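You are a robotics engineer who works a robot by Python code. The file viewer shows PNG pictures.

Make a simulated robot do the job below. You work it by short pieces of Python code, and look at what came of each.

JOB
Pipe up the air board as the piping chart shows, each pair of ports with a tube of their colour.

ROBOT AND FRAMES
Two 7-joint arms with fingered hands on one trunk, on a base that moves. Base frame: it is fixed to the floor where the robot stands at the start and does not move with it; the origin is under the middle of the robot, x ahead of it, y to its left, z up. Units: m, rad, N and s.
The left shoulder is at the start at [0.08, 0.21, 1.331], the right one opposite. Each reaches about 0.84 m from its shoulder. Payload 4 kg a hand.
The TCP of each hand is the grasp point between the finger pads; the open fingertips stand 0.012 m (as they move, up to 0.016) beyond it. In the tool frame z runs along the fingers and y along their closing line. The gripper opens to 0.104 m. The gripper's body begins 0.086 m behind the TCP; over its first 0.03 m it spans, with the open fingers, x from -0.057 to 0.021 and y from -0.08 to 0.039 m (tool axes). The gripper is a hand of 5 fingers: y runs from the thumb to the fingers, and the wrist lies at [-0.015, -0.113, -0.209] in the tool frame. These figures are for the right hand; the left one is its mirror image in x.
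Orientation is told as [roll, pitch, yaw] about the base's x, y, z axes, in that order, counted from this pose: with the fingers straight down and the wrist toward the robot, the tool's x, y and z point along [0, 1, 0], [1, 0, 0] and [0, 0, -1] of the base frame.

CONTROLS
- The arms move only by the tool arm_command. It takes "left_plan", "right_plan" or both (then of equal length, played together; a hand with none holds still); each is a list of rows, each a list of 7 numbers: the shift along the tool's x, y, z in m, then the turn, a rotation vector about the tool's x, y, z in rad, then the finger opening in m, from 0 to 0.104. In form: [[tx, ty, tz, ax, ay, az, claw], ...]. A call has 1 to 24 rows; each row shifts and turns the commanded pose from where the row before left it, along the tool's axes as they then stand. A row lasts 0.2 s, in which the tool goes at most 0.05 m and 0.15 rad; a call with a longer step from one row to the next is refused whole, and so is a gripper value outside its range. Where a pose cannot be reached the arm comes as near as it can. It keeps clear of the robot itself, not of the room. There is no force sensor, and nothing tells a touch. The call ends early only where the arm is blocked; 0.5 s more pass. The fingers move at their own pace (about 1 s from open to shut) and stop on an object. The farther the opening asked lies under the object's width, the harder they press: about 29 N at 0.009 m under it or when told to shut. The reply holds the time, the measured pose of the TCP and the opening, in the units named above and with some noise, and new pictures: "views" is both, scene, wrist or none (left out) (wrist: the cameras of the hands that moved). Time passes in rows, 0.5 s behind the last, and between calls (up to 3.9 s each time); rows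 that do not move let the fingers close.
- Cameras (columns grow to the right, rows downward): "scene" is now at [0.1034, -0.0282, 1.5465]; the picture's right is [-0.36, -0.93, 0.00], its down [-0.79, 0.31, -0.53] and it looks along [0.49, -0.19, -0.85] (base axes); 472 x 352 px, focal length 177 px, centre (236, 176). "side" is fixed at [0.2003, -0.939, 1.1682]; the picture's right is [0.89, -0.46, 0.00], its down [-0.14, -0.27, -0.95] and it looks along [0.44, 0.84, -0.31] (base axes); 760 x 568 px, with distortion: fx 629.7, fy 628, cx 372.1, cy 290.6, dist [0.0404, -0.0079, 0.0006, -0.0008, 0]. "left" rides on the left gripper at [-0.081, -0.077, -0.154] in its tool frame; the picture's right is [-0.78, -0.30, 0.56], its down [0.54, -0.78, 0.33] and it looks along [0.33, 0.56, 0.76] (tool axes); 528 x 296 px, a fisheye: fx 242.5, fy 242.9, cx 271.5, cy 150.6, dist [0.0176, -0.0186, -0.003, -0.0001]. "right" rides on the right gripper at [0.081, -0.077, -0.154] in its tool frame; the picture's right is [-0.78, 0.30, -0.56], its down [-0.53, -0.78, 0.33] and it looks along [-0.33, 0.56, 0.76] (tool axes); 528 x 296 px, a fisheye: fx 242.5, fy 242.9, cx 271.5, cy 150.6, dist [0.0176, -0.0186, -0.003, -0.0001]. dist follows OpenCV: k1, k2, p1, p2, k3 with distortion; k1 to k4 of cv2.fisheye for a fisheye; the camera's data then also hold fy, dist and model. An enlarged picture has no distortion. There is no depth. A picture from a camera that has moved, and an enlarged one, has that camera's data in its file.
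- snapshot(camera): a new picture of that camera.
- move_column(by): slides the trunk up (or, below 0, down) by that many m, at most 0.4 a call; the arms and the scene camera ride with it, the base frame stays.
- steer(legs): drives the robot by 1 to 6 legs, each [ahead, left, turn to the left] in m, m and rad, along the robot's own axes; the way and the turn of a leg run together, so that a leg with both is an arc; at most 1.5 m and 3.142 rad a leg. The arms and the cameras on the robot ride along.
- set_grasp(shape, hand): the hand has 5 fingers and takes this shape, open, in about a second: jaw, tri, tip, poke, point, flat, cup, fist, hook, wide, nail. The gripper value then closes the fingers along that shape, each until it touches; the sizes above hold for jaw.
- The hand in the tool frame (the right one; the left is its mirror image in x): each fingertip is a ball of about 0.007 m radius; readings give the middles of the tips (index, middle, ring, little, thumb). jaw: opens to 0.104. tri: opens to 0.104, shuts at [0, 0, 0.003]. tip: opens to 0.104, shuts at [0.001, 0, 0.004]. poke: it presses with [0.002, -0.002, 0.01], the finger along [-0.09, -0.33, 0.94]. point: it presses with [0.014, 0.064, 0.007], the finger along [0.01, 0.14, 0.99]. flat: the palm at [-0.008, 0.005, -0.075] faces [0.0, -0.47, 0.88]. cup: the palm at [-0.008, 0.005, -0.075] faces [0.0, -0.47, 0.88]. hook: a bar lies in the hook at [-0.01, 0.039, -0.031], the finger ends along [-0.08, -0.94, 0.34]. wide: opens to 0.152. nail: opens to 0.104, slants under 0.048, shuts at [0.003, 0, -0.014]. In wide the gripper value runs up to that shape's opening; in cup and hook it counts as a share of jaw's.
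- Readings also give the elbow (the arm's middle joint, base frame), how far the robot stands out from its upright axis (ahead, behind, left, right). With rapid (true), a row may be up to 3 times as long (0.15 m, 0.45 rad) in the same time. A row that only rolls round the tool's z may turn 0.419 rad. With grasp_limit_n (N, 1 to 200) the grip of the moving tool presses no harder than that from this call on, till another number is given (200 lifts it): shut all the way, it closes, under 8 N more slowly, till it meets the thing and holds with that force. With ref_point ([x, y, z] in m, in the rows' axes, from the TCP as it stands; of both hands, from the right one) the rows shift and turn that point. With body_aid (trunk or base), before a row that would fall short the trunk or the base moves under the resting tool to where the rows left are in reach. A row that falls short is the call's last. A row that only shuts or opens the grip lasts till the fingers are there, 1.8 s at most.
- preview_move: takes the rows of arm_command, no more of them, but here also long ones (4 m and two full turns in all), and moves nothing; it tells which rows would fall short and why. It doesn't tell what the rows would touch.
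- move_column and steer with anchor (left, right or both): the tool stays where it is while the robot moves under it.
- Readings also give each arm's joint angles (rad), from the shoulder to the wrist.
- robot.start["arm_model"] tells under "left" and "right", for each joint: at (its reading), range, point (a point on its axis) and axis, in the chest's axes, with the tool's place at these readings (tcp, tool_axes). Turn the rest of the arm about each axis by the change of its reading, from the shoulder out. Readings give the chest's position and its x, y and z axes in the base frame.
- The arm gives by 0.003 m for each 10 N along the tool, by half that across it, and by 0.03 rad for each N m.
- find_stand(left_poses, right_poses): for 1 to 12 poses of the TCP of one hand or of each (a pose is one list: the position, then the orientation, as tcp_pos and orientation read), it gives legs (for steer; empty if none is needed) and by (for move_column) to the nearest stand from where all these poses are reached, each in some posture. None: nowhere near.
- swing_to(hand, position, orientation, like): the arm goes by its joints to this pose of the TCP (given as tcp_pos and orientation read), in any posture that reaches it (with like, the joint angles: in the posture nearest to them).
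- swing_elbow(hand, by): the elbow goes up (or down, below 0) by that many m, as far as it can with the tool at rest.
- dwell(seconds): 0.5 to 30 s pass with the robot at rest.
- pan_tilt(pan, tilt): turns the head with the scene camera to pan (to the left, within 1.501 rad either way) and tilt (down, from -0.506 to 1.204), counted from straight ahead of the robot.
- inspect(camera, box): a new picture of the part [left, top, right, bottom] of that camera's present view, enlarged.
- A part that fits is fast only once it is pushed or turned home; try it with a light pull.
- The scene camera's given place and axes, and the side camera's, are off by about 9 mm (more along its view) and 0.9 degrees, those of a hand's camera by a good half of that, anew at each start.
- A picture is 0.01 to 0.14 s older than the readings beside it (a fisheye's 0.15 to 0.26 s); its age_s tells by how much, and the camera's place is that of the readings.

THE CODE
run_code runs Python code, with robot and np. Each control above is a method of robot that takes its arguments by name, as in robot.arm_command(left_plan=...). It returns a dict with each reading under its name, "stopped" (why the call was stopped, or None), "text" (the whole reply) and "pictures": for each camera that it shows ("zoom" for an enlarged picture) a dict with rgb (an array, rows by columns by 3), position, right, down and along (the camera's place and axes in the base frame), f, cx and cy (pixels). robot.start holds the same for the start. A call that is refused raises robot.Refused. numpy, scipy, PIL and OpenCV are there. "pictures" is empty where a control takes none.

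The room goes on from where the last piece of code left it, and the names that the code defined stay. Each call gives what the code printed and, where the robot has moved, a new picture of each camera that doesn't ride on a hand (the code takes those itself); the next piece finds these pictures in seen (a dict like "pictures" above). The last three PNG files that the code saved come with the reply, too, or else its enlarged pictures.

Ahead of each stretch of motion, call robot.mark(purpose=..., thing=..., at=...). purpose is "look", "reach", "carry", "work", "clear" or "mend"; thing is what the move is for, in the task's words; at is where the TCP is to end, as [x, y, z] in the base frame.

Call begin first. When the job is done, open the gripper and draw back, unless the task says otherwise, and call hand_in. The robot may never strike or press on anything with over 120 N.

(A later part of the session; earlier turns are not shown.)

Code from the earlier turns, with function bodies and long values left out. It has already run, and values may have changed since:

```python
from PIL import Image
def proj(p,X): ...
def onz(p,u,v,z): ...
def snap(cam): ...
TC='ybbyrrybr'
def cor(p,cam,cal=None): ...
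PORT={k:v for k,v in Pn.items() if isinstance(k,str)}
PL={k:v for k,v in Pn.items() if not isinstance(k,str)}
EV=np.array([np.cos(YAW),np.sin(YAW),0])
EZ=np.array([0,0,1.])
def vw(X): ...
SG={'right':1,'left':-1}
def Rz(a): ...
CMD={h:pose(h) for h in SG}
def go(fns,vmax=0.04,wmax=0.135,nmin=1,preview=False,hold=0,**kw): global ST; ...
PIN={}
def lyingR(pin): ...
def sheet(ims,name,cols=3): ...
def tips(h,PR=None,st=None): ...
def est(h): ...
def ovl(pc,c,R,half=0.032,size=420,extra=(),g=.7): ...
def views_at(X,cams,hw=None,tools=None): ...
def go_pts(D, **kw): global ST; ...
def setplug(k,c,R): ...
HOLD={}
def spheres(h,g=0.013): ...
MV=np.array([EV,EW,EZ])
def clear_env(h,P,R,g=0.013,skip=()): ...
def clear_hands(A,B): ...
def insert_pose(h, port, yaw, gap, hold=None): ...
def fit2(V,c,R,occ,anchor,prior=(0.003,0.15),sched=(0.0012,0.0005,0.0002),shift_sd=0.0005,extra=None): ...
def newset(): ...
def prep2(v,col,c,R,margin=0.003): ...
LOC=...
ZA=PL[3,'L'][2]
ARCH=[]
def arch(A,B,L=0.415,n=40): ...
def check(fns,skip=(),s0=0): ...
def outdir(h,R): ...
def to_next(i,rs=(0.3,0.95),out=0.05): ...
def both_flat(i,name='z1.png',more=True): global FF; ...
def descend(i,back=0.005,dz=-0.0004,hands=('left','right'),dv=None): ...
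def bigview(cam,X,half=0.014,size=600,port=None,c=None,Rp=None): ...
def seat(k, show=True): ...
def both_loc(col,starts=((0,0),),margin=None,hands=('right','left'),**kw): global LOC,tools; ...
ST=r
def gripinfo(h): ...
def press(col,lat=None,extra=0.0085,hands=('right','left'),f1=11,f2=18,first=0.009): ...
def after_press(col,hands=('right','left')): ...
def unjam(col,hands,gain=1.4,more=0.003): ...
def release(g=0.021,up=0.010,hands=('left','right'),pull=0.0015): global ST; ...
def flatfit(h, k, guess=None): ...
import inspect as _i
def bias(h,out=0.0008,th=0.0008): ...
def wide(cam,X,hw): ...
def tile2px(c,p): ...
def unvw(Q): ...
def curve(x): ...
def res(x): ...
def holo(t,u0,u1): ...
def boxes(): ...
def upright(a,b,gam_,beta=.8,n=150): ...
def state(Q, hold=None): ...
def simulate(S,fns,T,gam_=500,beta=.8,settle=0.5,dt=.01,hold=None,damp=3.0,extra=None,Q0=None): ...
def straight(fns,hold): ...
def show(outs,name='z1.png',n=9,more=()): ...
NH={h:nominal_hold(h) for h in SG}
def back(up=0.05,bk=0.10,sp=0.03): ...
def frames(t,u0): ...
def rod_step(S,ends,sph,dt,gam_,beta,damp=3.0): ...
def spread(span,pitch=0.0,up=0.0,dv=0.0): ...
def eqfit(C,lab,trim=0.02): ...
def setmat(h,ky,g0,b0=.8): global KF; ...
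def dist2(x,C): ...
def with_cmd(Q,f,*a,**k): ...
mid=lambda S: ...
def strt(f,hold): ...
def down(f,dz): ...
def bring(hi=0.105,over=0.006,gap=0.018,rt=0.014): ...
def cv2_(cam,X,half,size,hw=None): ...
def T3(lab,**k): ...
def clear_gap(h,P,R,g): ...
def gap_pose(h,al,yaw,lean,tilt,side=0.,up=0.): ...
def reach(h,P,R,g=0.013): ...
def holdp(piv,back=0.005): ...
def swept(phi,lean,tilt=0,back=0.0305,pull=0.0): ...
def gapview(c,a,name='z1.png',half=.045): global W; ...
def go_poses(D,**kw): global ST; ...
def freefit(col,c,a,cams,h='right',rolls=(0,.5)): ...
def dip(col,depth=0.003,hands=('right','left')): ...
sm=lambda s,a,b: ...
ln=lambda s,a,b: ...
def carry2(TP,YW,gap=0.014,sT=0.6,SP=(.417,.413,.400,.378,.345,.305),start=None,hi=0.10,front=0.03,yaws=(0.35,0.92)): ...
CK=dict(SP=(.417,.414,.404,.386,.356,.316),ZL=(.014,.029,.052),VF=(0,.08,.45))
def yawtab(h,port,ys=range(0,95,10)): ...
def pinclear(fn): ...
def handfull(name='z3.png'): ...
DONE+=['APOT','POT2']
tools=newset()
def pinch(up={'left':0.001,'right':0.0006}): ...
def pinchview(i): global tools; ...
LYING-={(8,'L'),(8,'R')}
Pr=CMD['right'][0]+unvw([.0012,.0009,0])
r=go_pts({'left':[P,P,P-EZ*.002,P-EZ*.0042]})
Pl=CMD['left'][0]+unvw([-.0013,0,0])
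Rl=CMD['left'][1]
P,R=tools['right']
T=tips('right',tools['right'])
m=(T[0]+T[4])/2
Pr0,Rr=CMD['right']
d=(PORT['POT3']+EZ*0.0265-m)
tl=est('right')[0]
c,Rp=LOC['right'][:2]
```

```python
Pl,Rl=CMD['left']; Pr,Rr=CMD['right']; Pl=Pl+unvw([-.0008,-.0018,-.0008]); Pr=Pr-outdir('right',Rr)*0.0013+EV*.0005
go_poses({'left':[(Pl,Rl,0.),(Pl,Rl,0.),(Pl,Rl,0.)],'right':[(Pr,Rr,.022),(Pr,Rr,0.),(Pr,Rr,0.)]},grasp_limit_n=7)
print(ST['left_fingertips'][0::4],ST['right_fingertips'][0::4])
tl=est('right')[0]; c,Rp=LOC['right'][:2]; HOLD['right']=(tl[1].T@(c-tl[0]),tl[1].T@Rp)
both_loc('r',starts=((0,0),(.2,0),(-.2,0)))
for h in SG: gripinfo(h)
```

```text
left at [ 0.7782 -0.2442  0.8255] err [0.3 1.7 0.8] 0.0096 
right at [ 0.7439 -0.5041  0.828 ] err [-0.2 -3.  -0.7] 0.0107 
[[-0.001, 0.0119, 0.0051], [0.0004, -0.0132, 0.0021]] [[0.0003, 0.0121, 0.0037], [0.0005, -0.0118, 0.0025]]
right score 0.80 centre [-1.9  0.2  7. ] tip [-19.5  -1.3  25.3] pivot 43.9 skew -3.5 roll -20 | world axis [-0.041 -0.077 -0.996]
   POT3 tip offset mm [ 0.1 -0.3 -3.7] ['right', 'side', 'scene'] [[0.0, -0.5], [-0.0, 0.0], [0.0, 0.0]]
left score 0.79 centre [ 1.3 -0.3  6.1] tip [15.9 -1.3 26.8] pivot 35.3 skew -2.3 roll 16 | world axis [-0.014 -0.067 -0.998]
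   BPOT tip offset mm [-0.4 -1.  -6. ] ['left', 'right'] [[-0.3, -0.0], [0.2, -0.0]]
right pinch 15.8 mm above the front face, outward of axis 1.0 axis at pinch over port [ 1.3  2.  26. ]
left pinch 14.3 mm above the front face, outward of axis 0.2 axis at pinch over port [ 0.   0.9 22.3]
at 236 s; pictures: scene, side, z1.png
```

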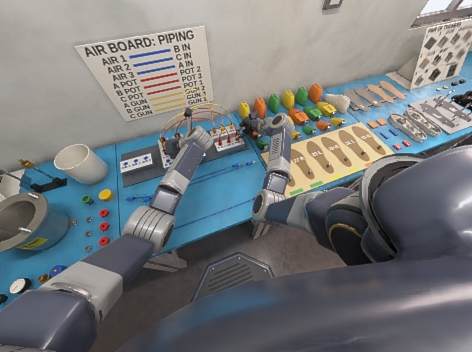

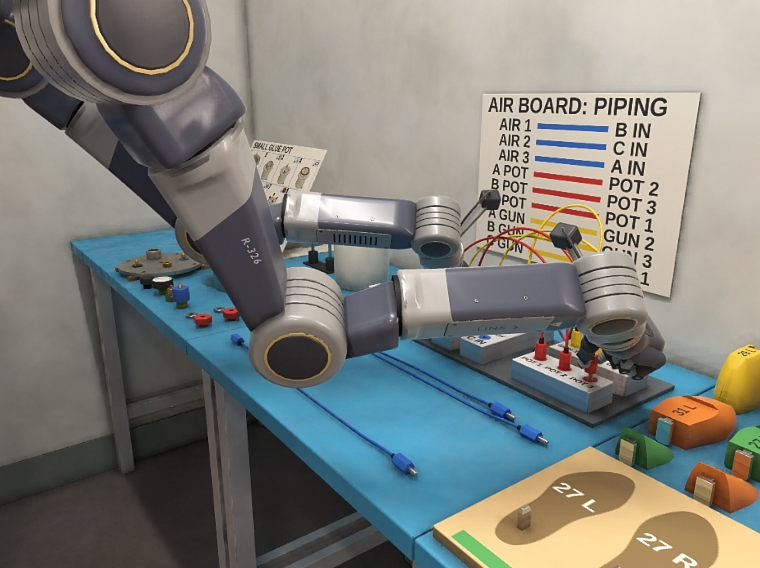

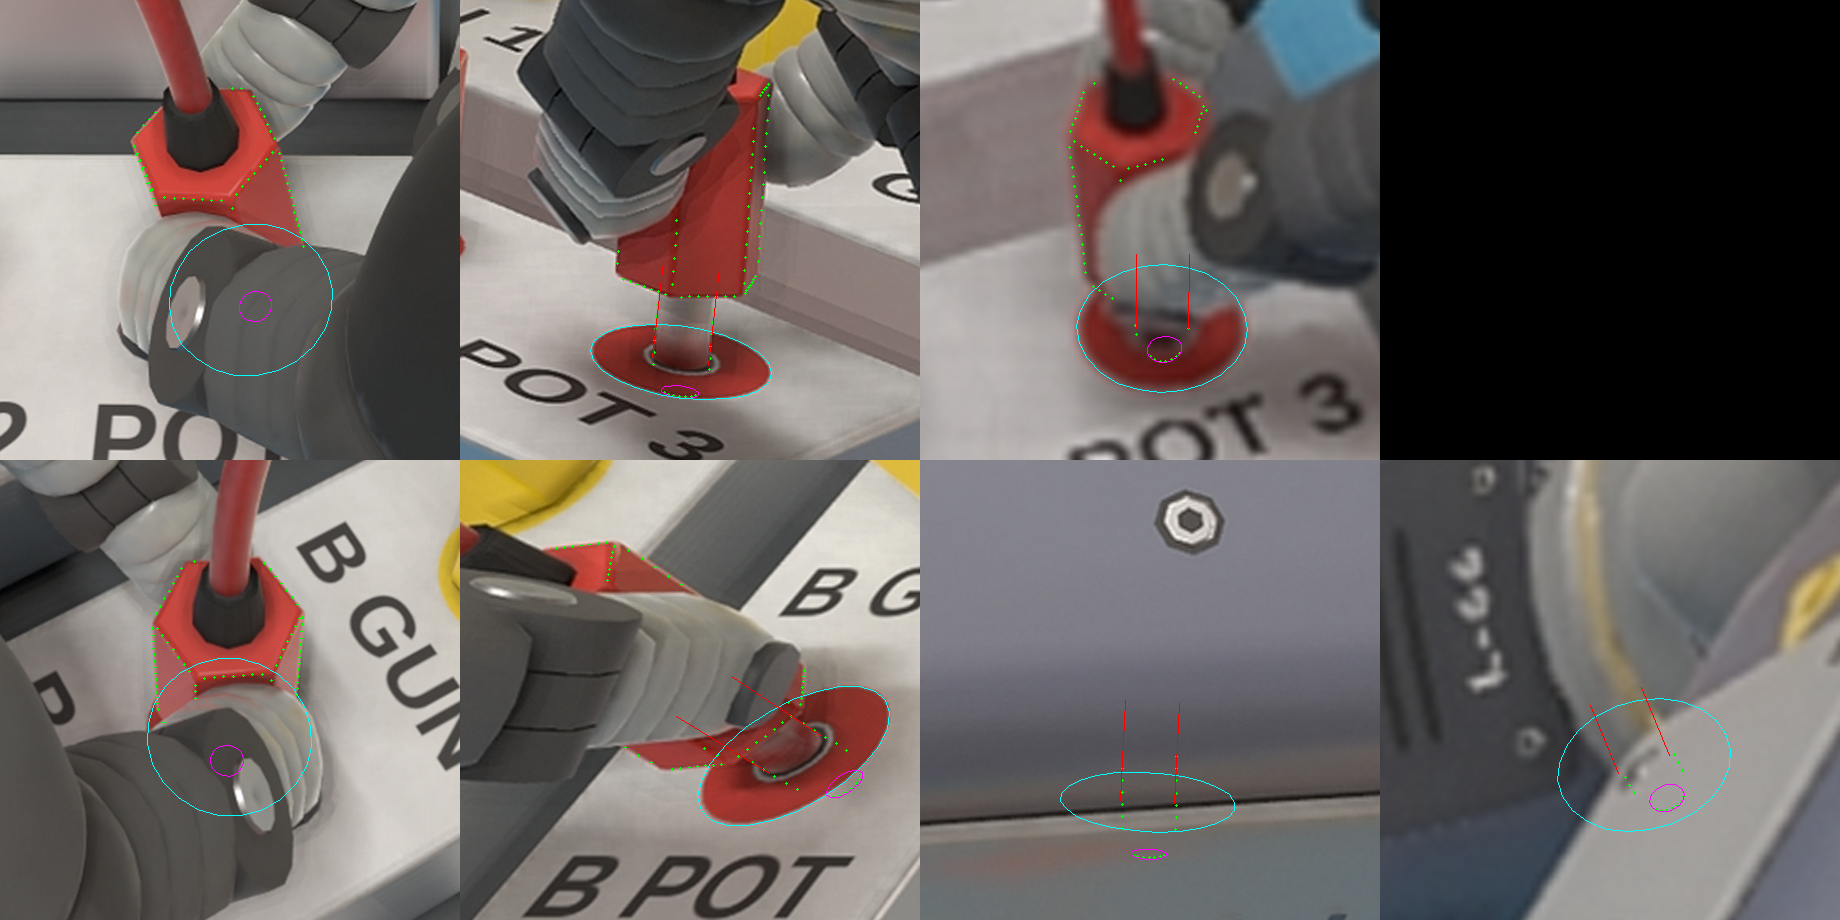

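```python
exec(_i.getsource(press).replace("P+L*0.8-EZ*0.001","P+L*0.6-EZ*0.002"))
lat={'left':bias('left',0.0016,0.0006),'right':bias('right',0.0002,0.0007)}; print({h:np.round(vw(lat[h])*1000,1) for h in SG})
CMD['right']=(CMD['right'][0]-EZ*0.000,CMD['right'][1])
press('r',lat=lat,extra=0.009)
```

```text
left pinch 14.3 mm above the front face, outward of axis 0.2 axis at pinch over port [ 0.   0.9 22.3]
right pinch 15.8 mm above the front face, outward of axis 1.0 axis at pinch over port [ 1.3  2.  26. ]
{'right': array([-2., -2.,  0.]), 'left': array([-1.7, -1.1,  0. ])}
right at [ 0.7418 -0.5047  0.8244] err mm [-0.3 -1.6  4.7] rot [ 0.011 -0.005 -0.001] open 0.011 
left at [ 0.7761 -0.2455  0.8215] err mm [-0.1  1.7  5.8] rot [-0.003 -0.008  0.003] open 0.0114 
right at [ 0.7412 -0.5061  0.8163] err mm [-0.9 -3.   5.9] rot [ 0.012 -0.009 -0.001] open 0.0114 
left at [ 0.7775 -0.246   0.8163] err mm [1.3 1.2 7.6] rot [-0.003 -0.014  0.003] open 0.0109 
[[-0.0015, 0.0102, 0.0044], [-0.0016, -0.0122, 0.0021]] [[0.0038, 0.0119, 0.0039], [0.0022, -0.0111, 0.0026]]
right tips over port [array([ 9.6, -1.7, 15.7]), array([-13.1,   2.4,  14.5])]
left tips over port [array([ 2.4, 10.4, 12.7]), array([ -3.4, -11.2,  15.2])]
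right score 0.63 centre [1.7 0.4 4.1] tip [-16.9  -1.1  21.4] pivot 47.0 skew -3.4 roll -20 | world axis [-0.042 -0.127 -0.991]
   POT3 tip offset mm [ -2.9  -3.4 -11.5] ['right', 'side', 'scene'] [[-1.3, -0.9], [0.1, -0.0], [0.2, 0.2]]
left score 0.72 centre [0.8 0.9 4.8] tip [16.1  1.6 25.1] pivot 37.1 skew 1.6 roll -30 | world axis [-0.018  0.008 -1.   ]
   BPOT tip offset mm [ -1.5   1.7 -14.2] ['left', 'right'] [[-0.3, 0.0], [0.1, -0.2]]
at 238 s; pictures: scene, side, z1.png
```

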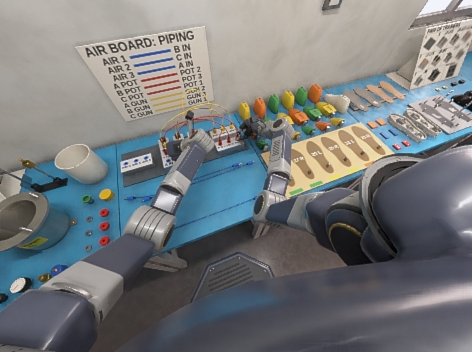

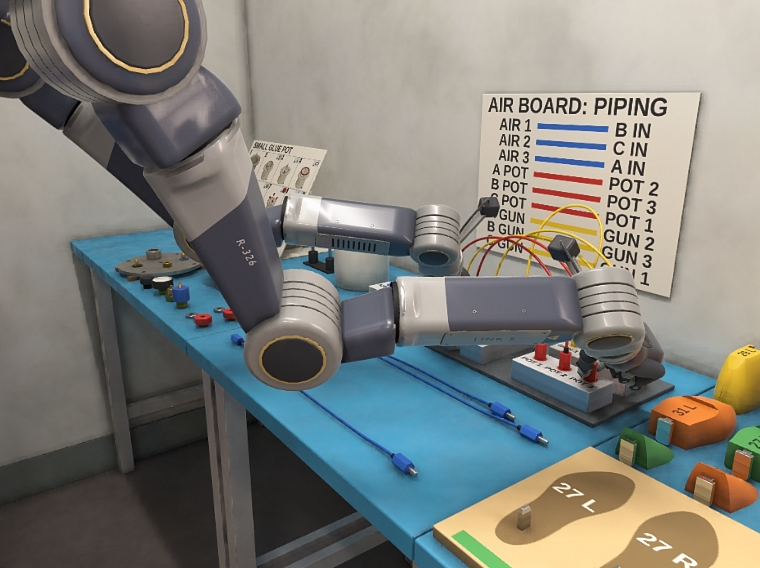

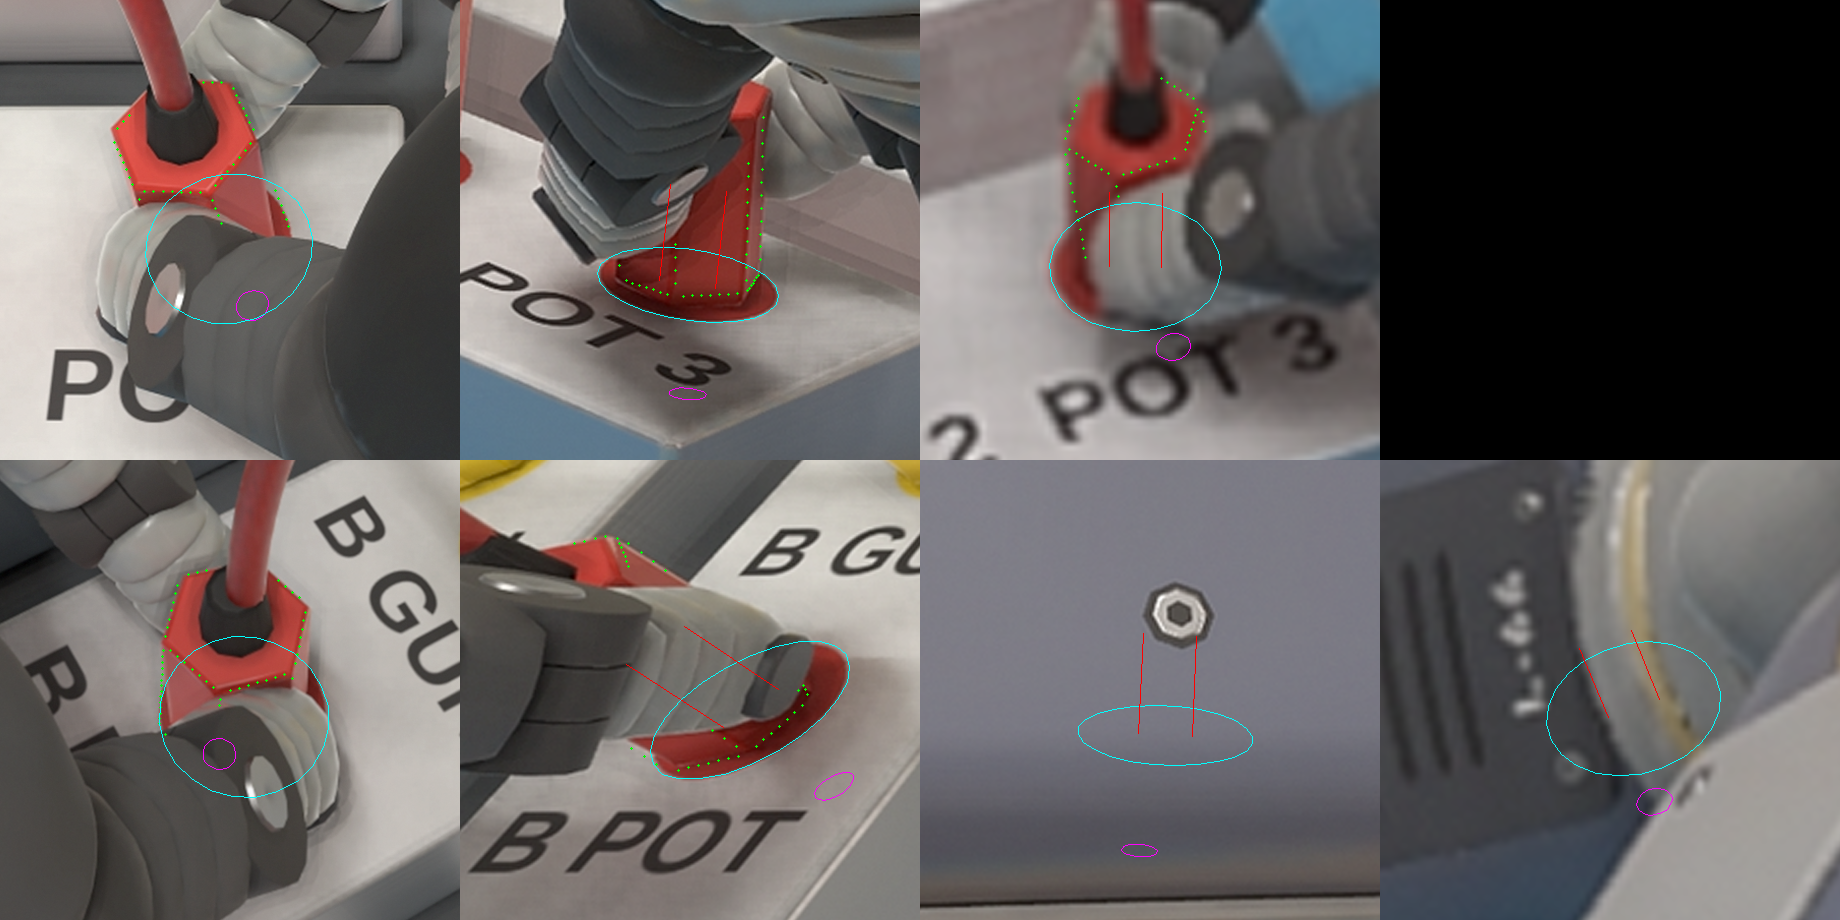

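```python
sheet([bigview('side',PORT['POT3']+EZ*.004,.014,600),bigview('side',PORT['POT2']+EZ*.004,.014,600),bigview('right',PORT['BPOT']+EZ*.004,.016,600),bigview('left',PORT['POT3']+EZ*.004,.016,600)][:3],'z1.png',3); seat('POT3')
```

```text
POT3 gap mm 0.7  fit 0.49
at 238 s; pictures: z1.png
```

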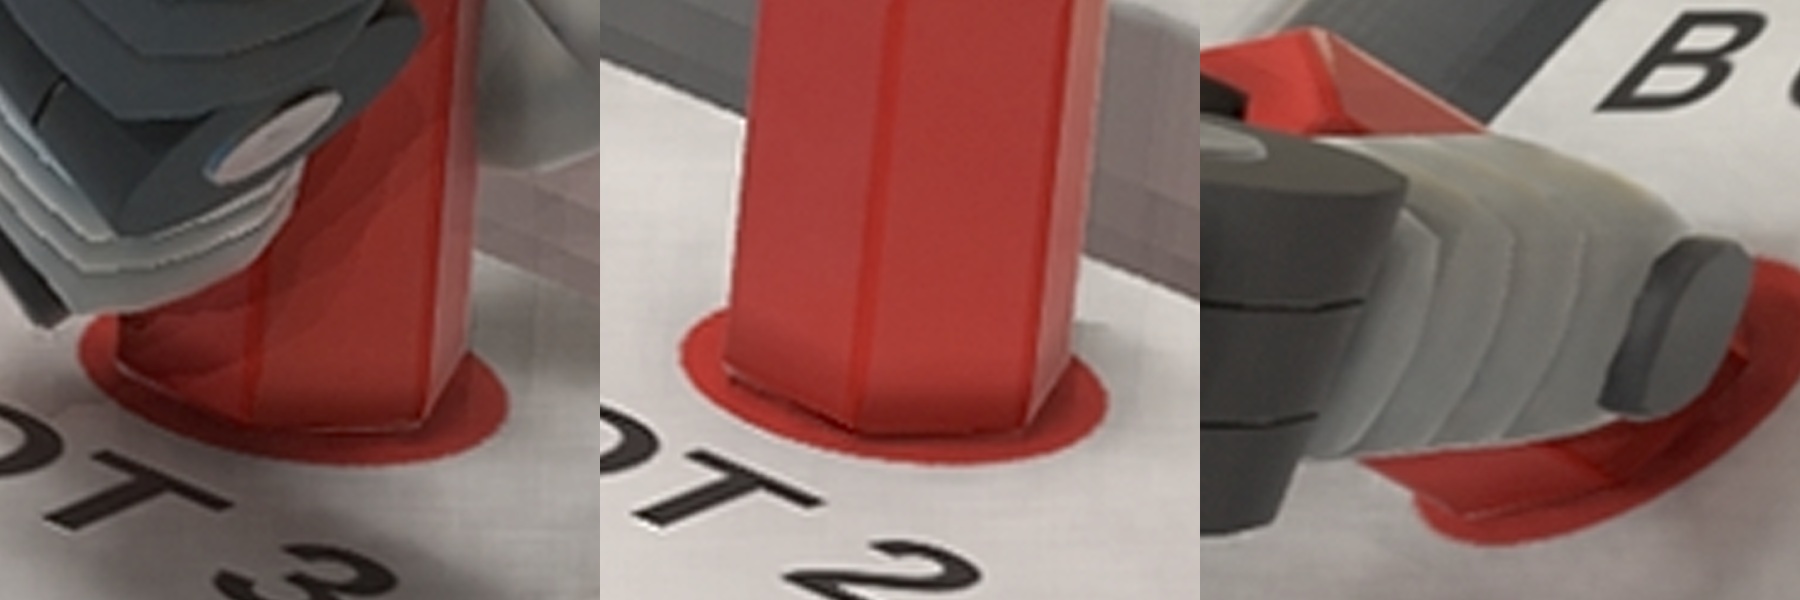

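```python
robot.mark(purpose="clear",thing="red tube in B POT and POT 3",at=[float(q) for q in PORT['BPOT']+EZ*0.03])
release(); tools=newset()
DONE+=['BPOT','POT3']; ARCH.append(arch(PORT['BPOT'],PORT['POT3']))
for k in('AIR1','AIR2','AIR3','AIN','BIN','CIN'): print(k,vw(PORT[k]))
yawtab('left','AIR3',range(-20,50,15)); yawtab('right','AIN',range(20,100,10))
for yr in(40,50,60,70,80):
    print(yr,[(yl,round(clear_hands(insert_pose('left','AIR3',np.radians(yl),0,NH['left']),insert_pose('right','AIN',np.radians(yr),0,NH['right']))*1000)) for yl in(-20,-10,0,10,20)])
Image.fromarray(robot.inspect(camera='scene',box=[30,110,190,230])['pictures']['zoom']['rgb']).resize((1180,880)).save('z1.png')
```

```text
left 0.0192 [array([-1.3, 17.9, 22.5]), array([ -8.8, -16.6,  24. ])] 
right 0.0216 [array([15.4, -9.8, 24.9]), array([-19.8,  -1. ,  23.8])] 
AIR1 [ 0.7911 -0.0069  0.8003]
AIR2 [ 0.7909 -0.0488  0.8003]
AIR3 [ 0.7908 -0.0909  0.8003]
AIN [ 0.7393 -0.1786  0.8002]
BIN [ 0.7391 -0.2466  0.8002]
CIN [ 0.7388 -0.3144  0.8001]
   left AIR3 -20 0.0092 AIR 0.0772 arch1
   left AIR3 -5 0.0092 AIR 0.0813 arch1
   left AIR3 10 0.0092 AIR 0.0789 arch4
   left AIR3 25 0.0092 AIR 0.0746 arch4
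   left AIR3 40 0.0092 AIR 0.0708 arch4
   right AIN 20 0.0091 A 0.0169 arch4
   right AIN 30 0.0091 A 0.0212 arch4
   right AIN 40 0.0091 A 0.0256 arch4
   right AIN 50 0.0091 A 0.0301 arch4
   right AIN 60 0.0091 A 0.0332 arch4
   right AIN 70 0.0091 A 0.0358 arch4
   right AIN 80 0.0091 A 0.0384 arch4
   right AIN 90 0.0091 A 0.0409 arch4
40 [(-20, 81), (-10, 67), (0, 51), (10, 36), (20, 24)]
50 [(-20, 67), (-10, 51), (0, 35), (10, 21), (20, 9)]
60 [(-20, 51), (-10, 35), (0, 20), (10, 5), (20, -7)]
70 [(-20, 36), (-10, 21), (0, 5), (10, -10), (20, -22)]
80 [(-20, 23), (-10, 8), (0, -7), (10, -23), (20, -38)]
at 241 s; pictures: scene, side, z1.png
```

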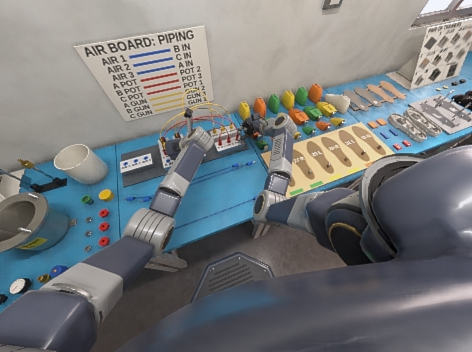

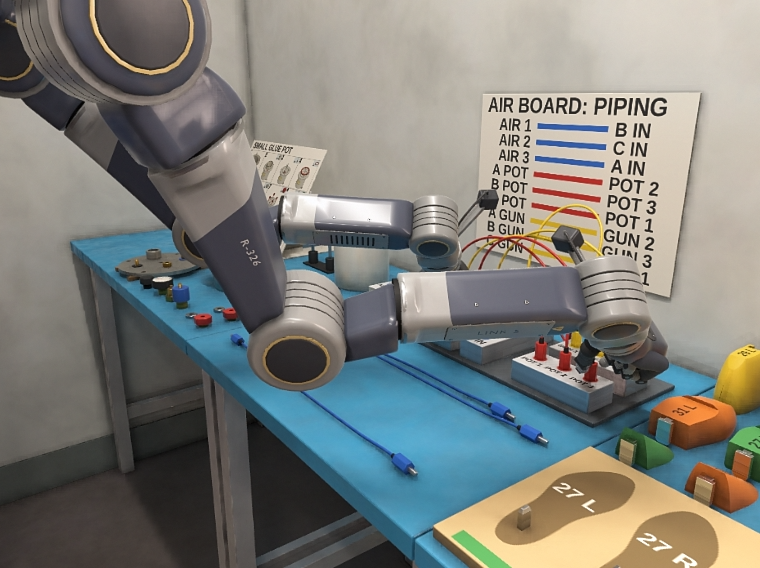

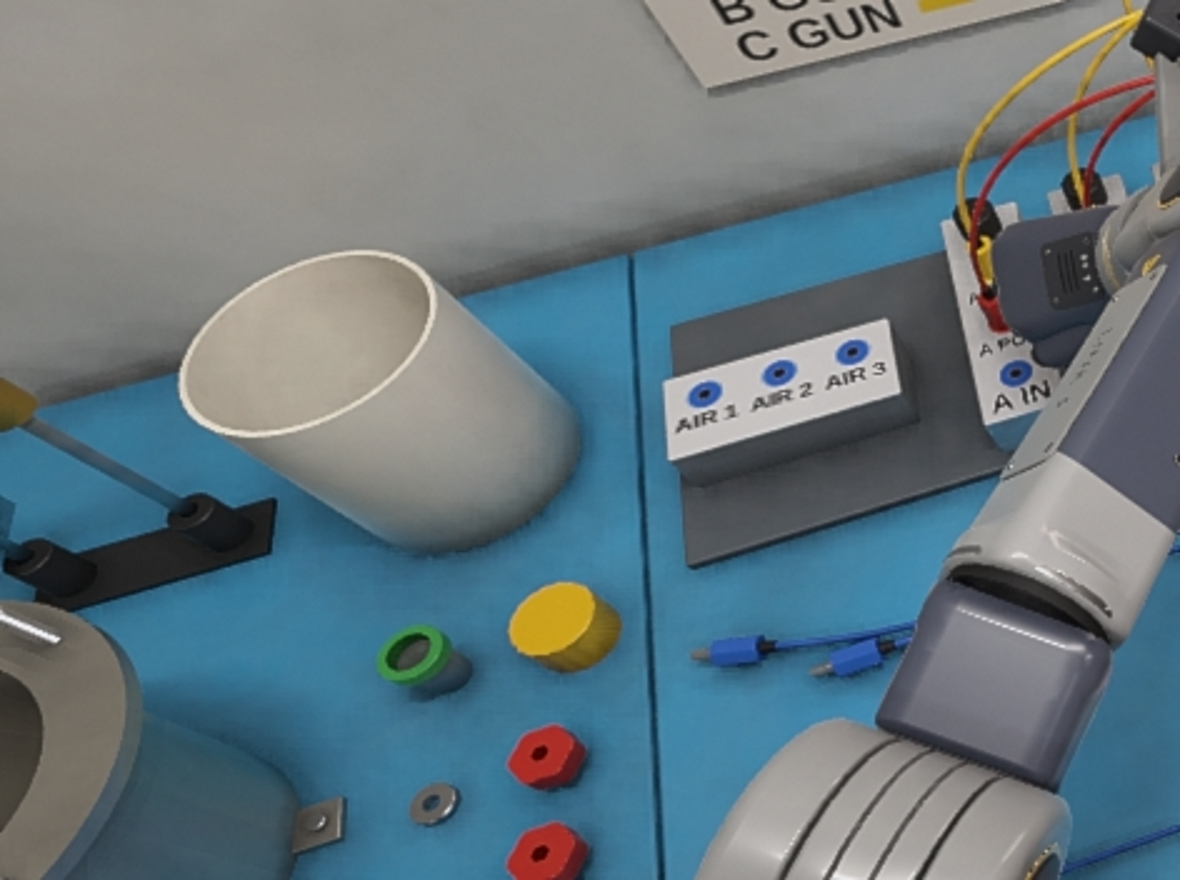

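```python
p=cor(robot.inspect(camera='scene',box=[30,110,190,230])['pictures']['zoom'],'scene'); k=472/1180; sd_=cor(snap('side'),'side')
rim=[(181,385),(210,320),(280,270),(360,251),(420,268),(436,305),(415,360),(350,412),(260,435),(200,420)]
def circ(P):
    A=np.c_[2*P[:,:2],np.ones(len(P))]; x=np.linalg.lstsq(A,(P[:,:2]**2).sum(1),rcond=None)[0]; return x[:2],np.sqrt(x[2]+x[:2]@x[:2])
for z in(.86,.88,.90,.92,.94):
    c,r=circ(np.array([onz(p,u*k,v*k,z) for u,v in rim])); print(z,vw(np.r_[c,z]),round(r,3),proj(sd_,np.r_[c,z]).round(),'base in scene',(proj(p,np.r_[c,.7605])/k).round())
p2=cor(robot.inspect(camera='scene',box=[0,160,110,280])['pictures']['zoom'],'scene'); Image.fromarray(p2['rgb']).resize((944,704)).save('z1.png'); print(p2['rgb'].shape)
print('yellow cap',vw(onz(p,560*k,620*k,.785)),'green',vw(onz(p,412*k,655*k,.79)))
```

```text
0.86 [0.8518 0.1615 0.86  ] 0.063 [367. 236.] base in scene [442. 439.]
0.88 [0.829  0.1455 0.88  ] 0.061 [363. 230.] base in scene [470. 460.]
0.9 [0.8063 0.1295 0.9   ] 0.058 [358. 223.] base in scene [498. 482.]
0.92 [0.7835 0.1134 0.92  ] 0.056 [353. 216.] base in scene [527. 504.]
0.94 [0.7607 0.0974 0.94  ] 0.054 [348. 209.] base in scene [557. 527.]
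(352, 472, 3)
yellow cap [0.6785 0.0823 0.785 ] green [0.6819 0.1523 0.79  ]
at 241 s; pictures: z1.png
```

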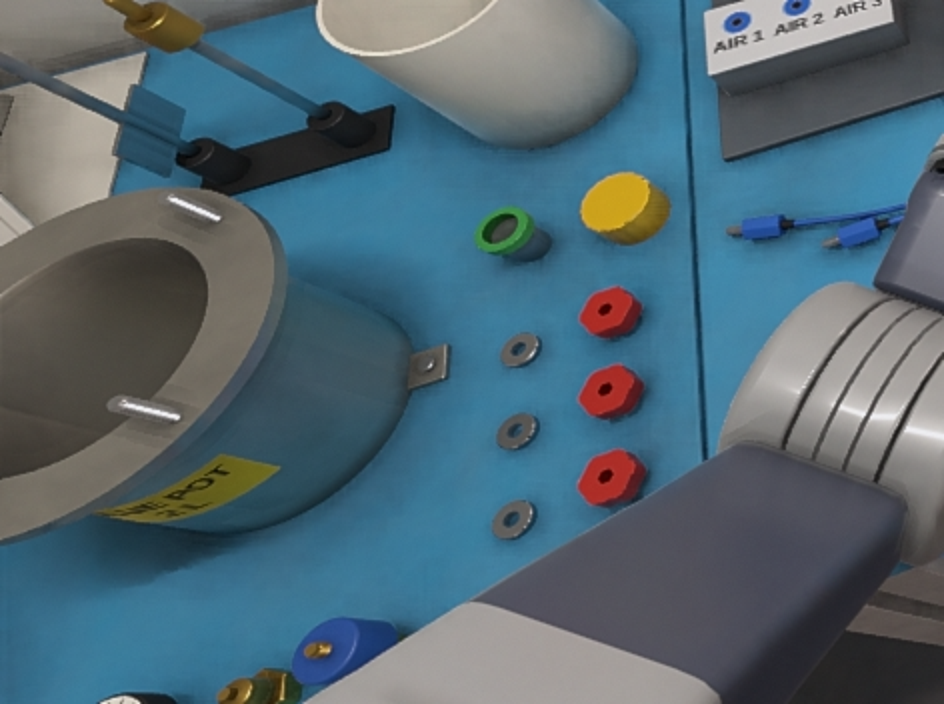

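```python
k2=472/944
for z in(.90,.92,.94):
    c,r=circ(np.array([onz(p2,u*k2,v*k2,z) for u,v in[(0,242),(100,195),(200,188),(265,230),(277,300),(240,390),(150,470),(60,520)]])); print(z,vw(np.r_[c,z]),round(r,3),proj(sd_,np.r_[c,z]).round())
exec(_i.getsource(clear_env).replace("    for k in DONE:","    out['cup']=cyl([.821,.14],.062,.89); out['pot']=cyl([.585,.30],.115,.96); out['cap']=cyl([.6785,.082],.022,.79)\n    for k in DONE:"))
def relie(k,cams=('side','scene'),guess=None,name='z1.png'):
    c,a=guess or (PL[k],PIN[k]); V=[]
    for cam in cams:
        v=views_at(c,[cam],tools=tools)[0]; prep2(v,TC[k[0]],c,lyingR(a),0.004); v['own']=False; V.append(v)
    sd=np.array([.0003 if v['cam'] not in SG else .001 for v in V]); R=lyingR(a); flat=lambda cc,RR,sh:np.r_[(cc[2]-ZA)/.0002,RR[2,2]/.01,RR[2,0]/.02]
    cc,Rq,sh,cost,q=fit2(V,c,R,[],(c,R),shift_sd=sd,prior=(0.005,0.3),sched=(.003,.0012,.0005,.0002),extra=flat)
    print(k,'at',vw(cc),'moved',np.round(vw(cc-PL[k])*1000,1),'yaw deg %.1f'%np.degrees(np.arctan2(np.cross(PIN[k],Rq[:,2])[2],PIN[k]@Rq[:,2])),'q %.2f'%q,'pin',vw(Rq[:,2]))
    return cc,Rq,[ovl(v,cc,Rq,.03,400) for v in V]
a_=relie((7,'R')); b_=relie((7,'L'),('side',)); sheet(a_[2]+b_[2],'z1.png',4)
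yawtab('left','AIR3',(0,10)); yawtab('left','AIR2',(0,15,30,45)); yawtab('left','AIR1',(15,30,45,60))
```

```text
0.9 [0.6081 0.2806 0.9   ] 0.096 [241. 223.]
0.92 [0.593  0.2587 0.92  ] 0.093 [238. 216.]
0.94 [0.5778 0.2369 0.94  ] 0.089 [235. 209.]
(7, 'R') at [ 0.4519 -0.4723  0.7672] moved [-0.3  0.5 -0.2] yaw deg -1.8 q 0.62 pin [-0.0386 -0.9992 -0.0039]
(7, 'L') at [ 0.4562 -0.0176  0.7674] moved [ 0.5 -1.1  0. ] yaw deg 0.2 q 0.86 pin [0.0034 1.     0.0089]
   left AIR3 0 0.0092 AIR 0.0819 arch4
   left AIR3 10 0.0092 AIR 0.0789 arch4
   left AIR2 0 0.0092 AIR 0.1228 arch4
   left AIR2 15 0.0092 AIR 0.1184 arch4
   left AIR2 30 0.0092 AIR 0.1104 (1, 'L')
   left AIR2 45 0.0092 AIR 0.1010 (1, 'L')
   left AIR1 15 -0.0063 cup 0.1235 (1, 'L')
   left AIR1 30 0.0092 AIR 0.1139 (1, 'L')
   left AIR1 45 0.0092 AIR 0.1021 (1, 'L')
   left AIR1 60 0.0092 AIR 0.0941 (1, 'L')
at 241 s; pictures: z1.png
```

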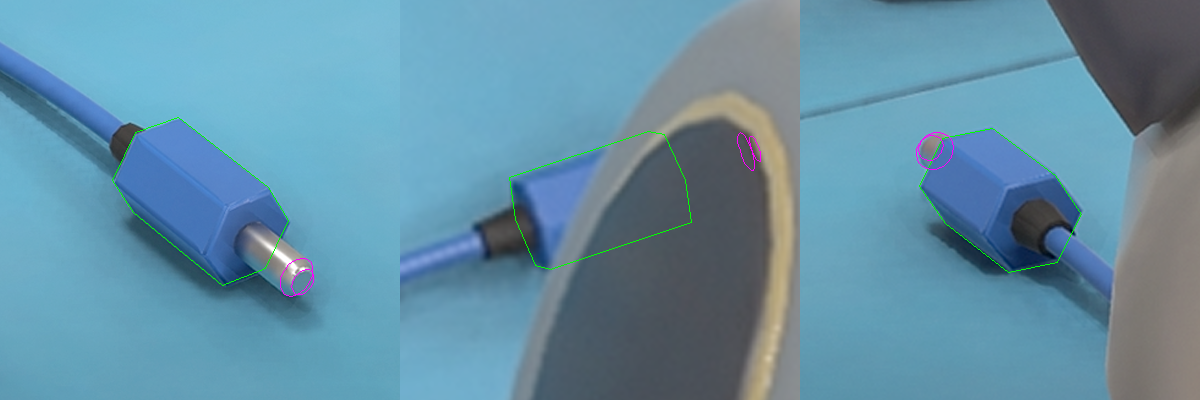

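```python
_ce=clear_env
def clear_far(h,P,R,g=0.013):
    S=spheres(h,g); X=(P+S[:,:3]@R.T)@MV.T; cyl=lambda c,rad,top:(np.hypot(np.maximum(np.hypot(X[:,0]-c[0],X[:,1]-c[1])-rad,0),np.maximum(X[:,2]-top,0))-S[:,3]).min()
    return round(cyl([.821,.14],.062,.89),3),round(cyl([.608,.281],.10,.94),3)
for port in('AIR3','AIR2','AIR1'): print(port,[(y,clear_far('left',*insert_pose('left',port,np.radians(y),-0.013,NH['left']))) for y in(0,15,30,45)])
setplug((7,'R'),*a_[:2])
fn=to_next(7); check(fn,skip=[(7,'L'),(7,'R')]); go(fn,preview=True)
```

```text
AIR3 [(0, (np.float64(0.062), np.float64(0.099))), (15, (np.float64(0.073), np.float64(0.125))), (30, (np.float64(0.083), np.float64(0.162))), (45, (np.float64(0.1), np.float64(0.206)))]
AIR2 [(0, (np.float64(0.022), np.float64(0.061))), (15, (np.float64(0.032), np.float64(0.085))), (30, (np.float64(0.045), np.float64(0.121))), (45, (np.float64(0.063), np.float64(0.164)))]
AIR1 [(0, (np.float64(-0.015), np.float64(0.027))), (15, (np.float64(-0.006), np.float64(0.046))), (30, (np.float64(0.01), np.float64(0.081))), (45, (np.float64(0.031), np.float64(0.123)))]
hands apart 0.001 s=0.95 {'right': '0.0012 POT3 s=0.00 / 0.0084 arch5 s=0.00', 'left': '0.0021 BPOT s=0.00 / 0.0141 arch5 s=0.03'}
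20 rows: every row is in reach
left fingertips at the last pose, as now bent (base frame): [[0.47, 0.045, 0.79], [0.456, 0.002, 0.828], [0.452, 0.005, 0.846], [0.45, 0.006, 0.858], [0.435, 0.039, 0.79]]
right fingertips at the last pose, as now bent (base frame): [[0.53, -0.398, 0.788], [0.503, -0.36, 0.826], [0.502, -0.364, 0.845], [0.501, -0.366, 0.858], [0.495, -0.401, 0.789]]
at 241 s; pictures: scene, side
```

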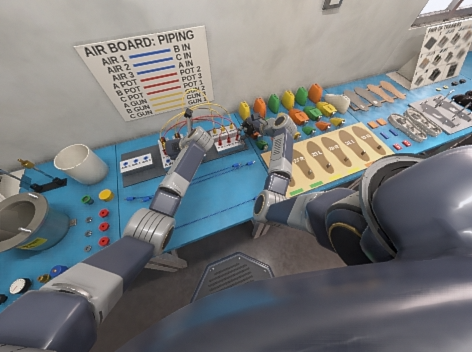

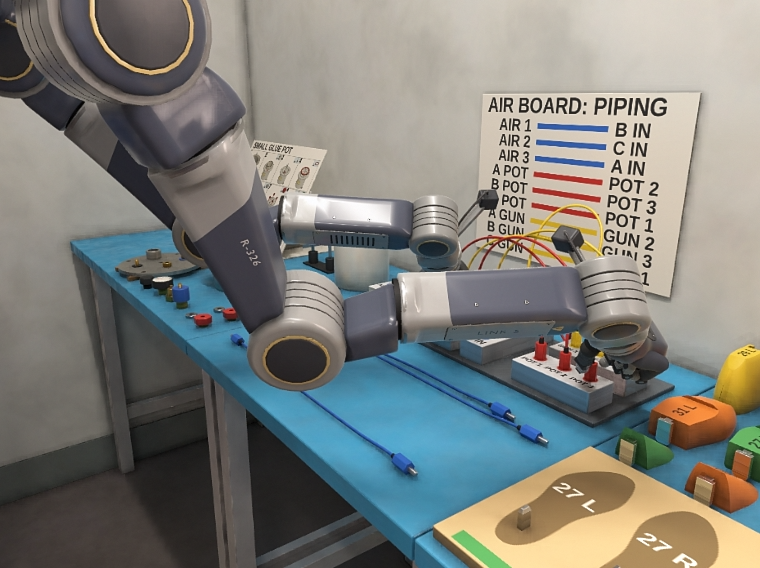

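```python
PIN[7,'R']=Rz(0.03)@PIN[7,'R']; fn=to_next(7); check(fn,skip=[(7,'L'),(7,'R')])
robot.mark(purpose="reach",thing="blue tube for AIR 3 and A IN",at=[float(q) for q in fn['left'](1.)[0]])
go(fn,hold=1); both_flat(7); print(ST['left_fingertips'][0::4],ST['right_fingertips'][0::4])
tools=newset(); sheet([seat(k) for k in('BPOT','POT3')],'z2.png',3)
```

```text
hands apart 0.004 s=0.95 {'right': '0.0012 POT3 s=0.00 / 0.0084 arch5 s=0.00', 'left': '0.0021 BPOT s=0.00 / 0.0141 arch5 s=0.03'}
right 21 rows; at [ 0.4513 -0.4677  0.7916] err mm [-0.7 -3.4  0.4] rot [-0.002 -0.    -0.002] open 0.0229 q [-0.822, -0.204, -0.031, 1.717, -1.098, -1.649, 0.503]
left 21 rows; at [ 0.4537 -0.0261  0.7916] err mm [-1.9 -1.5  0.4] rot [ 0.004 -0.002  0.005] open 0.0199 q [-0.284, -0.298, -0.351, 1.766, -1.208, -1.431, 0.422]
(7, 'R') n 66 q 0.73 moved mm [-0.1  0.   0. ] yaw -0.018 | index [18.2  1.5 21.6] thumb [-19.    2.   22.3]
(7, 'L') n 67 q 0.76 moved mm [ 1.6 -0.  -1.4] yaw 0.004 | index [15.1 -6.3 23.3] thumb [-21.3  -6.9  24. ]
[[-0.0002, 0.0181, 0.0041], [0.0, -0.0183, 0.0031]] [[-0.0001, 0.0189, 0.0039], [-0.0006, -0.0183, 0.0034]]
BPOT gap mm 0.9  fit 0.38
POT3 gap mm 0.8  fit 0.28
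at 246 s; pictures: scene, side, z1.png, z2.png
```

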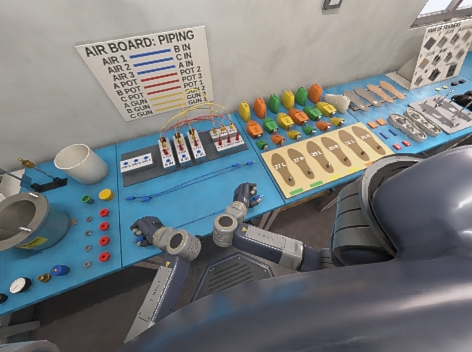

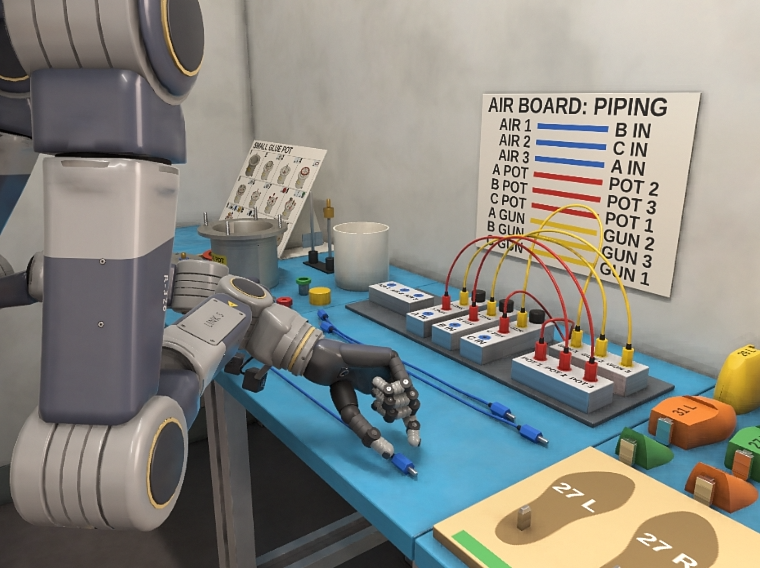

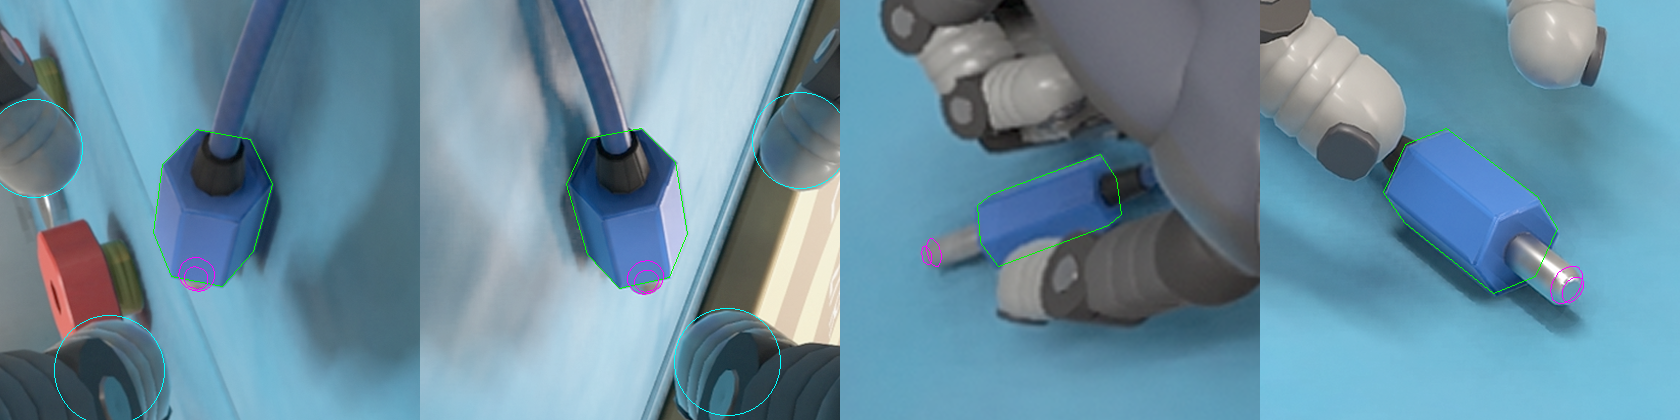

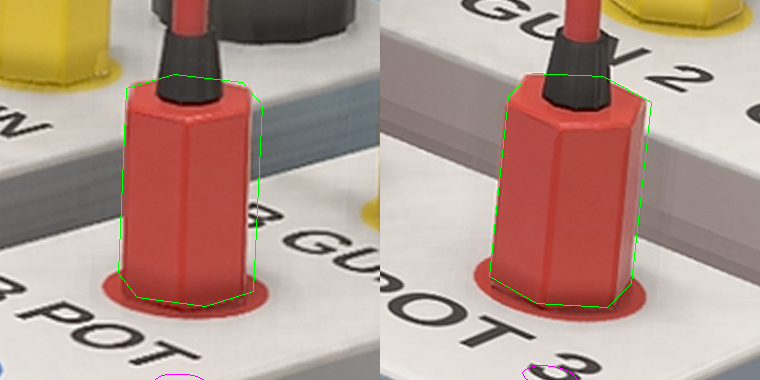

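```python
FF['left']=(FF['left'][0]+EZ*0.0007,*FF['left'][1:])
robot.mark(purpose="reach",thing="plugs of the first blue tube",at=[float(q) for q in PL[7,'L']])
descend(7,back=0.0047,dz=-0.0003)
both_flat(7)
```

```text
left at [ 0.4578 -0.0236  0.7699] err mm [0.6 0.6 1.7] rot [ 0.003 -0.003 -0.   ] open 0.02 
right at [ 0.4527 -0.4629  0.7693] err mm [0.8 1.8 0.4] rot [ 0.    -0.002 -0.002] open 0.0229 
(7, 'R') n 39 q 0.72 moved mm [ 0.8 -0.  -0.8] yaw -0.015 | index [18.8  6.   0.7] thumb [-19.4   6.5   2.1]
(7, 'L') n 36 q 0.61 moved mm [-1.8  0.  -2. ] yaw -0.024 | index [22.4 -4.2  1.4] thumb [-14.   -4.8   2. ]
at 247 s; pictures: scene, side, z1.png
```

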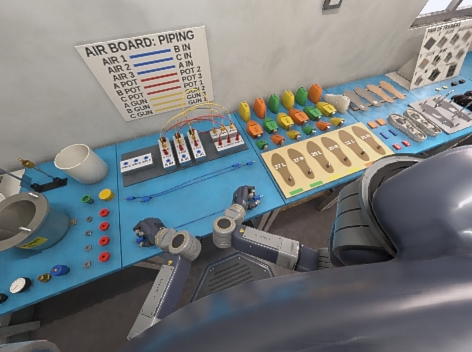

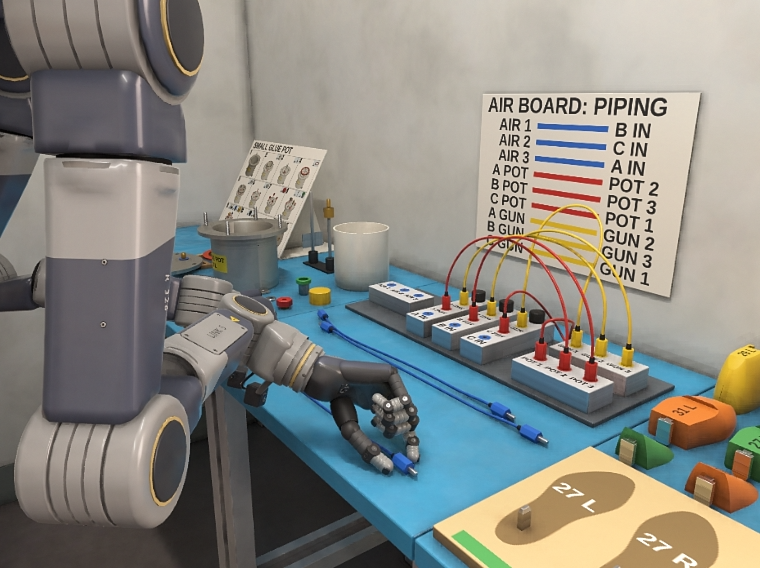

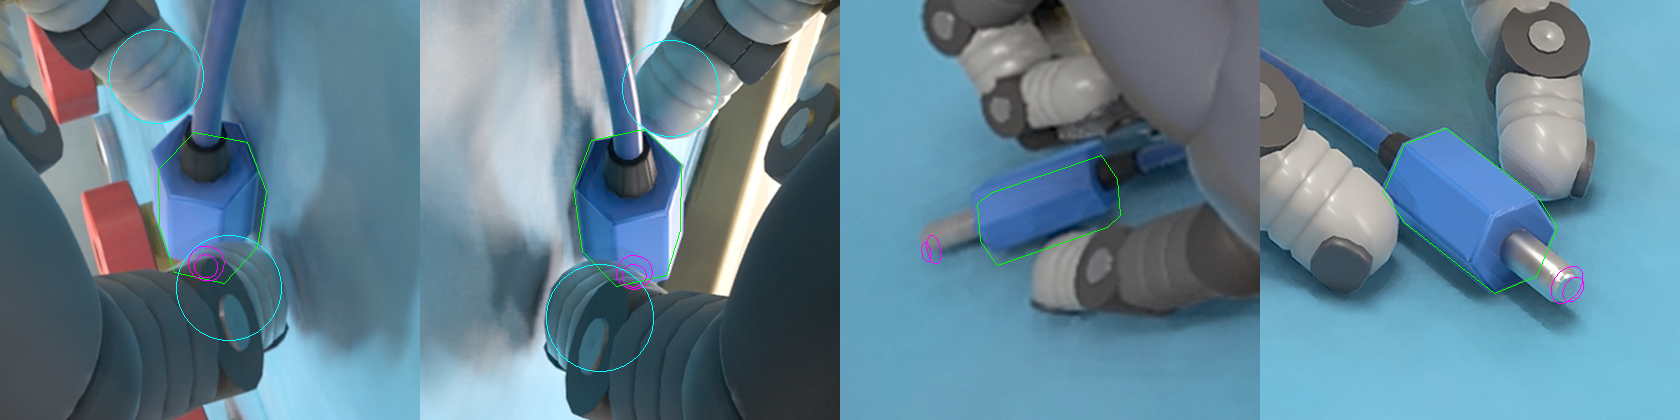

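```python
CMD['left']=(CMD['left'][0]-EV*0.0008,CMD['left'][1])
pinch({'left':0.0004,'right':0.0004}); pinchview(7); LYING-={(7,'L'),(7,'R')}
TP={'left':'AIR3','right':'AIN'}; YW={'left':np.radians(8),'right':np.radians(32)}
fn=carry2(TP,YW,yaws=(0.35,0.9),sT=0.5,**dict(CK,ZL=(.016,.033,.058),VF=(0,.06,.42))); check(fn,s0=.05); pinclear(fn); go(fn,preview=True)
for key in[(.5,12,700),(.3,22,1200),(.4,15,900)]:
    g_,be=setmat(*key); S1,o=simulate(strt(fn,NH),fn,None,g_,be,hold=NH,dt=.02,damp=4); print(key,mid(S1),set().union(*[q[4] for q in o]))
for s in np.linspace(0,1,11): print(round(s,1),[vw(fn[h](s)[0]) for h in('left','right')],clear_far('left',*fn['left'](s)[:2]))
```

```text
right at [ 0.4534 -0.4625  0.77  ] err [1.4 2.1 0.7] 0.0137 
left at [ 0.4578 -0.0237  0.77  ] err [1.3 0.5 1.4] 0.0091 
[[-0.0004, 0.0129, 0.0033], [-0.0003, -0.0145, 0.0038]] [[0.0006, 0.0117, 0.004], [0.0002, -0.0132, 0.0022]]
hands apart 0.033 s=0.05 {'right': '0.0140 table s=0.05 / 0.0185 arch4 s=0.98', 'left': '0.0137 table s=0.05 / 0.0768 arch4 s=1.00'}
pin clearance (np.float64(4.6), 'left', np.float64(0.03)) (np.float64(11.0), 'right', np.float64(1.0))
20 rows: every row is in reach
left fingertips at the last pose, as now bent (base frame): [[0.808, 0.024, 0.844], [0.781, 0.058, 0.883], [0.773, 0.074, 0.88], [0.769, 0.086, 0.879], [0.782, 0.018, 0.844]]
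right fingertips at the last pose, as now bent (base frame): [[0.768, -0.076, 0.844], [0.738, -0.104, 0.882], [0.728, -0.12, 0.879], [0.722, -0.131, 0.877], [0.743, -0.067, 0.845]]
(0.5, 12, 700) [ 27. -13. 173.] set()
(0.3, 22, 1200) [125. -60.  71.] set()
(0.4, 15, 900) [ 80. -39. 146.] set()
0.0 [array([ 0.4581, -0.024 ,  0.7693]), array([ 0.453 , -0.4627,  0.7697])] (np.float64(0.304), np.float64(0.223))
0.1 [array([ 0.4581, -0.0244,  0.7817]), array([ 0.4531, -0.4602,  0.7821])] (np.float64(0.3), np.float64(0.216))
0.2 [array([ 0.4626, -0.0266,  0.7952]), array([ 0.4577, -0.4502,  0.7956])] (np.float64(0.292), np.float64(0.198))
0.3 [array([ 0.4765, -0.0255,  0.8079]), array([ 0.4718, -0.4268,  0.8083])] (np.float64(0.272), np.float64(0.173))
0.4 [array([ 0.5089, -0.028 ,  0.83  ]), array([ 0.5045, -0.3935,  0.8303])] (np.float64(0.236), np.float64(0.142))
0.5 [array([ 0.5675, -0.0331,  0.8656]), array([ 0.5498, -0.3512,  0.8659])] (np.float64(0.179), np.float64(0.107))
0.6 [array([ 0.6364, -0.0422,  0.8792]), array([ 0.5936, -0.2994,  0.8793])] (np.float64(0.125), np.float64(0.099))
0.7 [array([ 0.7124, -0.061 ,  0.8835]), array([ 0.6539, -0.2474,  0.8835])] (np.float64(0.083), np.float64(0.106))
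0.8 [array([ 0.7621, -0.0763,  0.879 ]), array([ 0.7003, -0.2105,  0.879 ])] (np.float64(0.071), np.float64(0.119))
0.9 [array([ 0.7868, -0.0842,  0.867 ]), array([ 0.7279, -0.1894,  0.8669])] (np.float64(0.069), np.float64(0.124))
1.0 [array([ 0.7905, -0.089 ,  0.8476]), array([ 0.7384, -0.1801,  0.8476])] (np.float64(0.071), np.float64(0.12))
at 248 s; pictures: scene, side, z1.png
```

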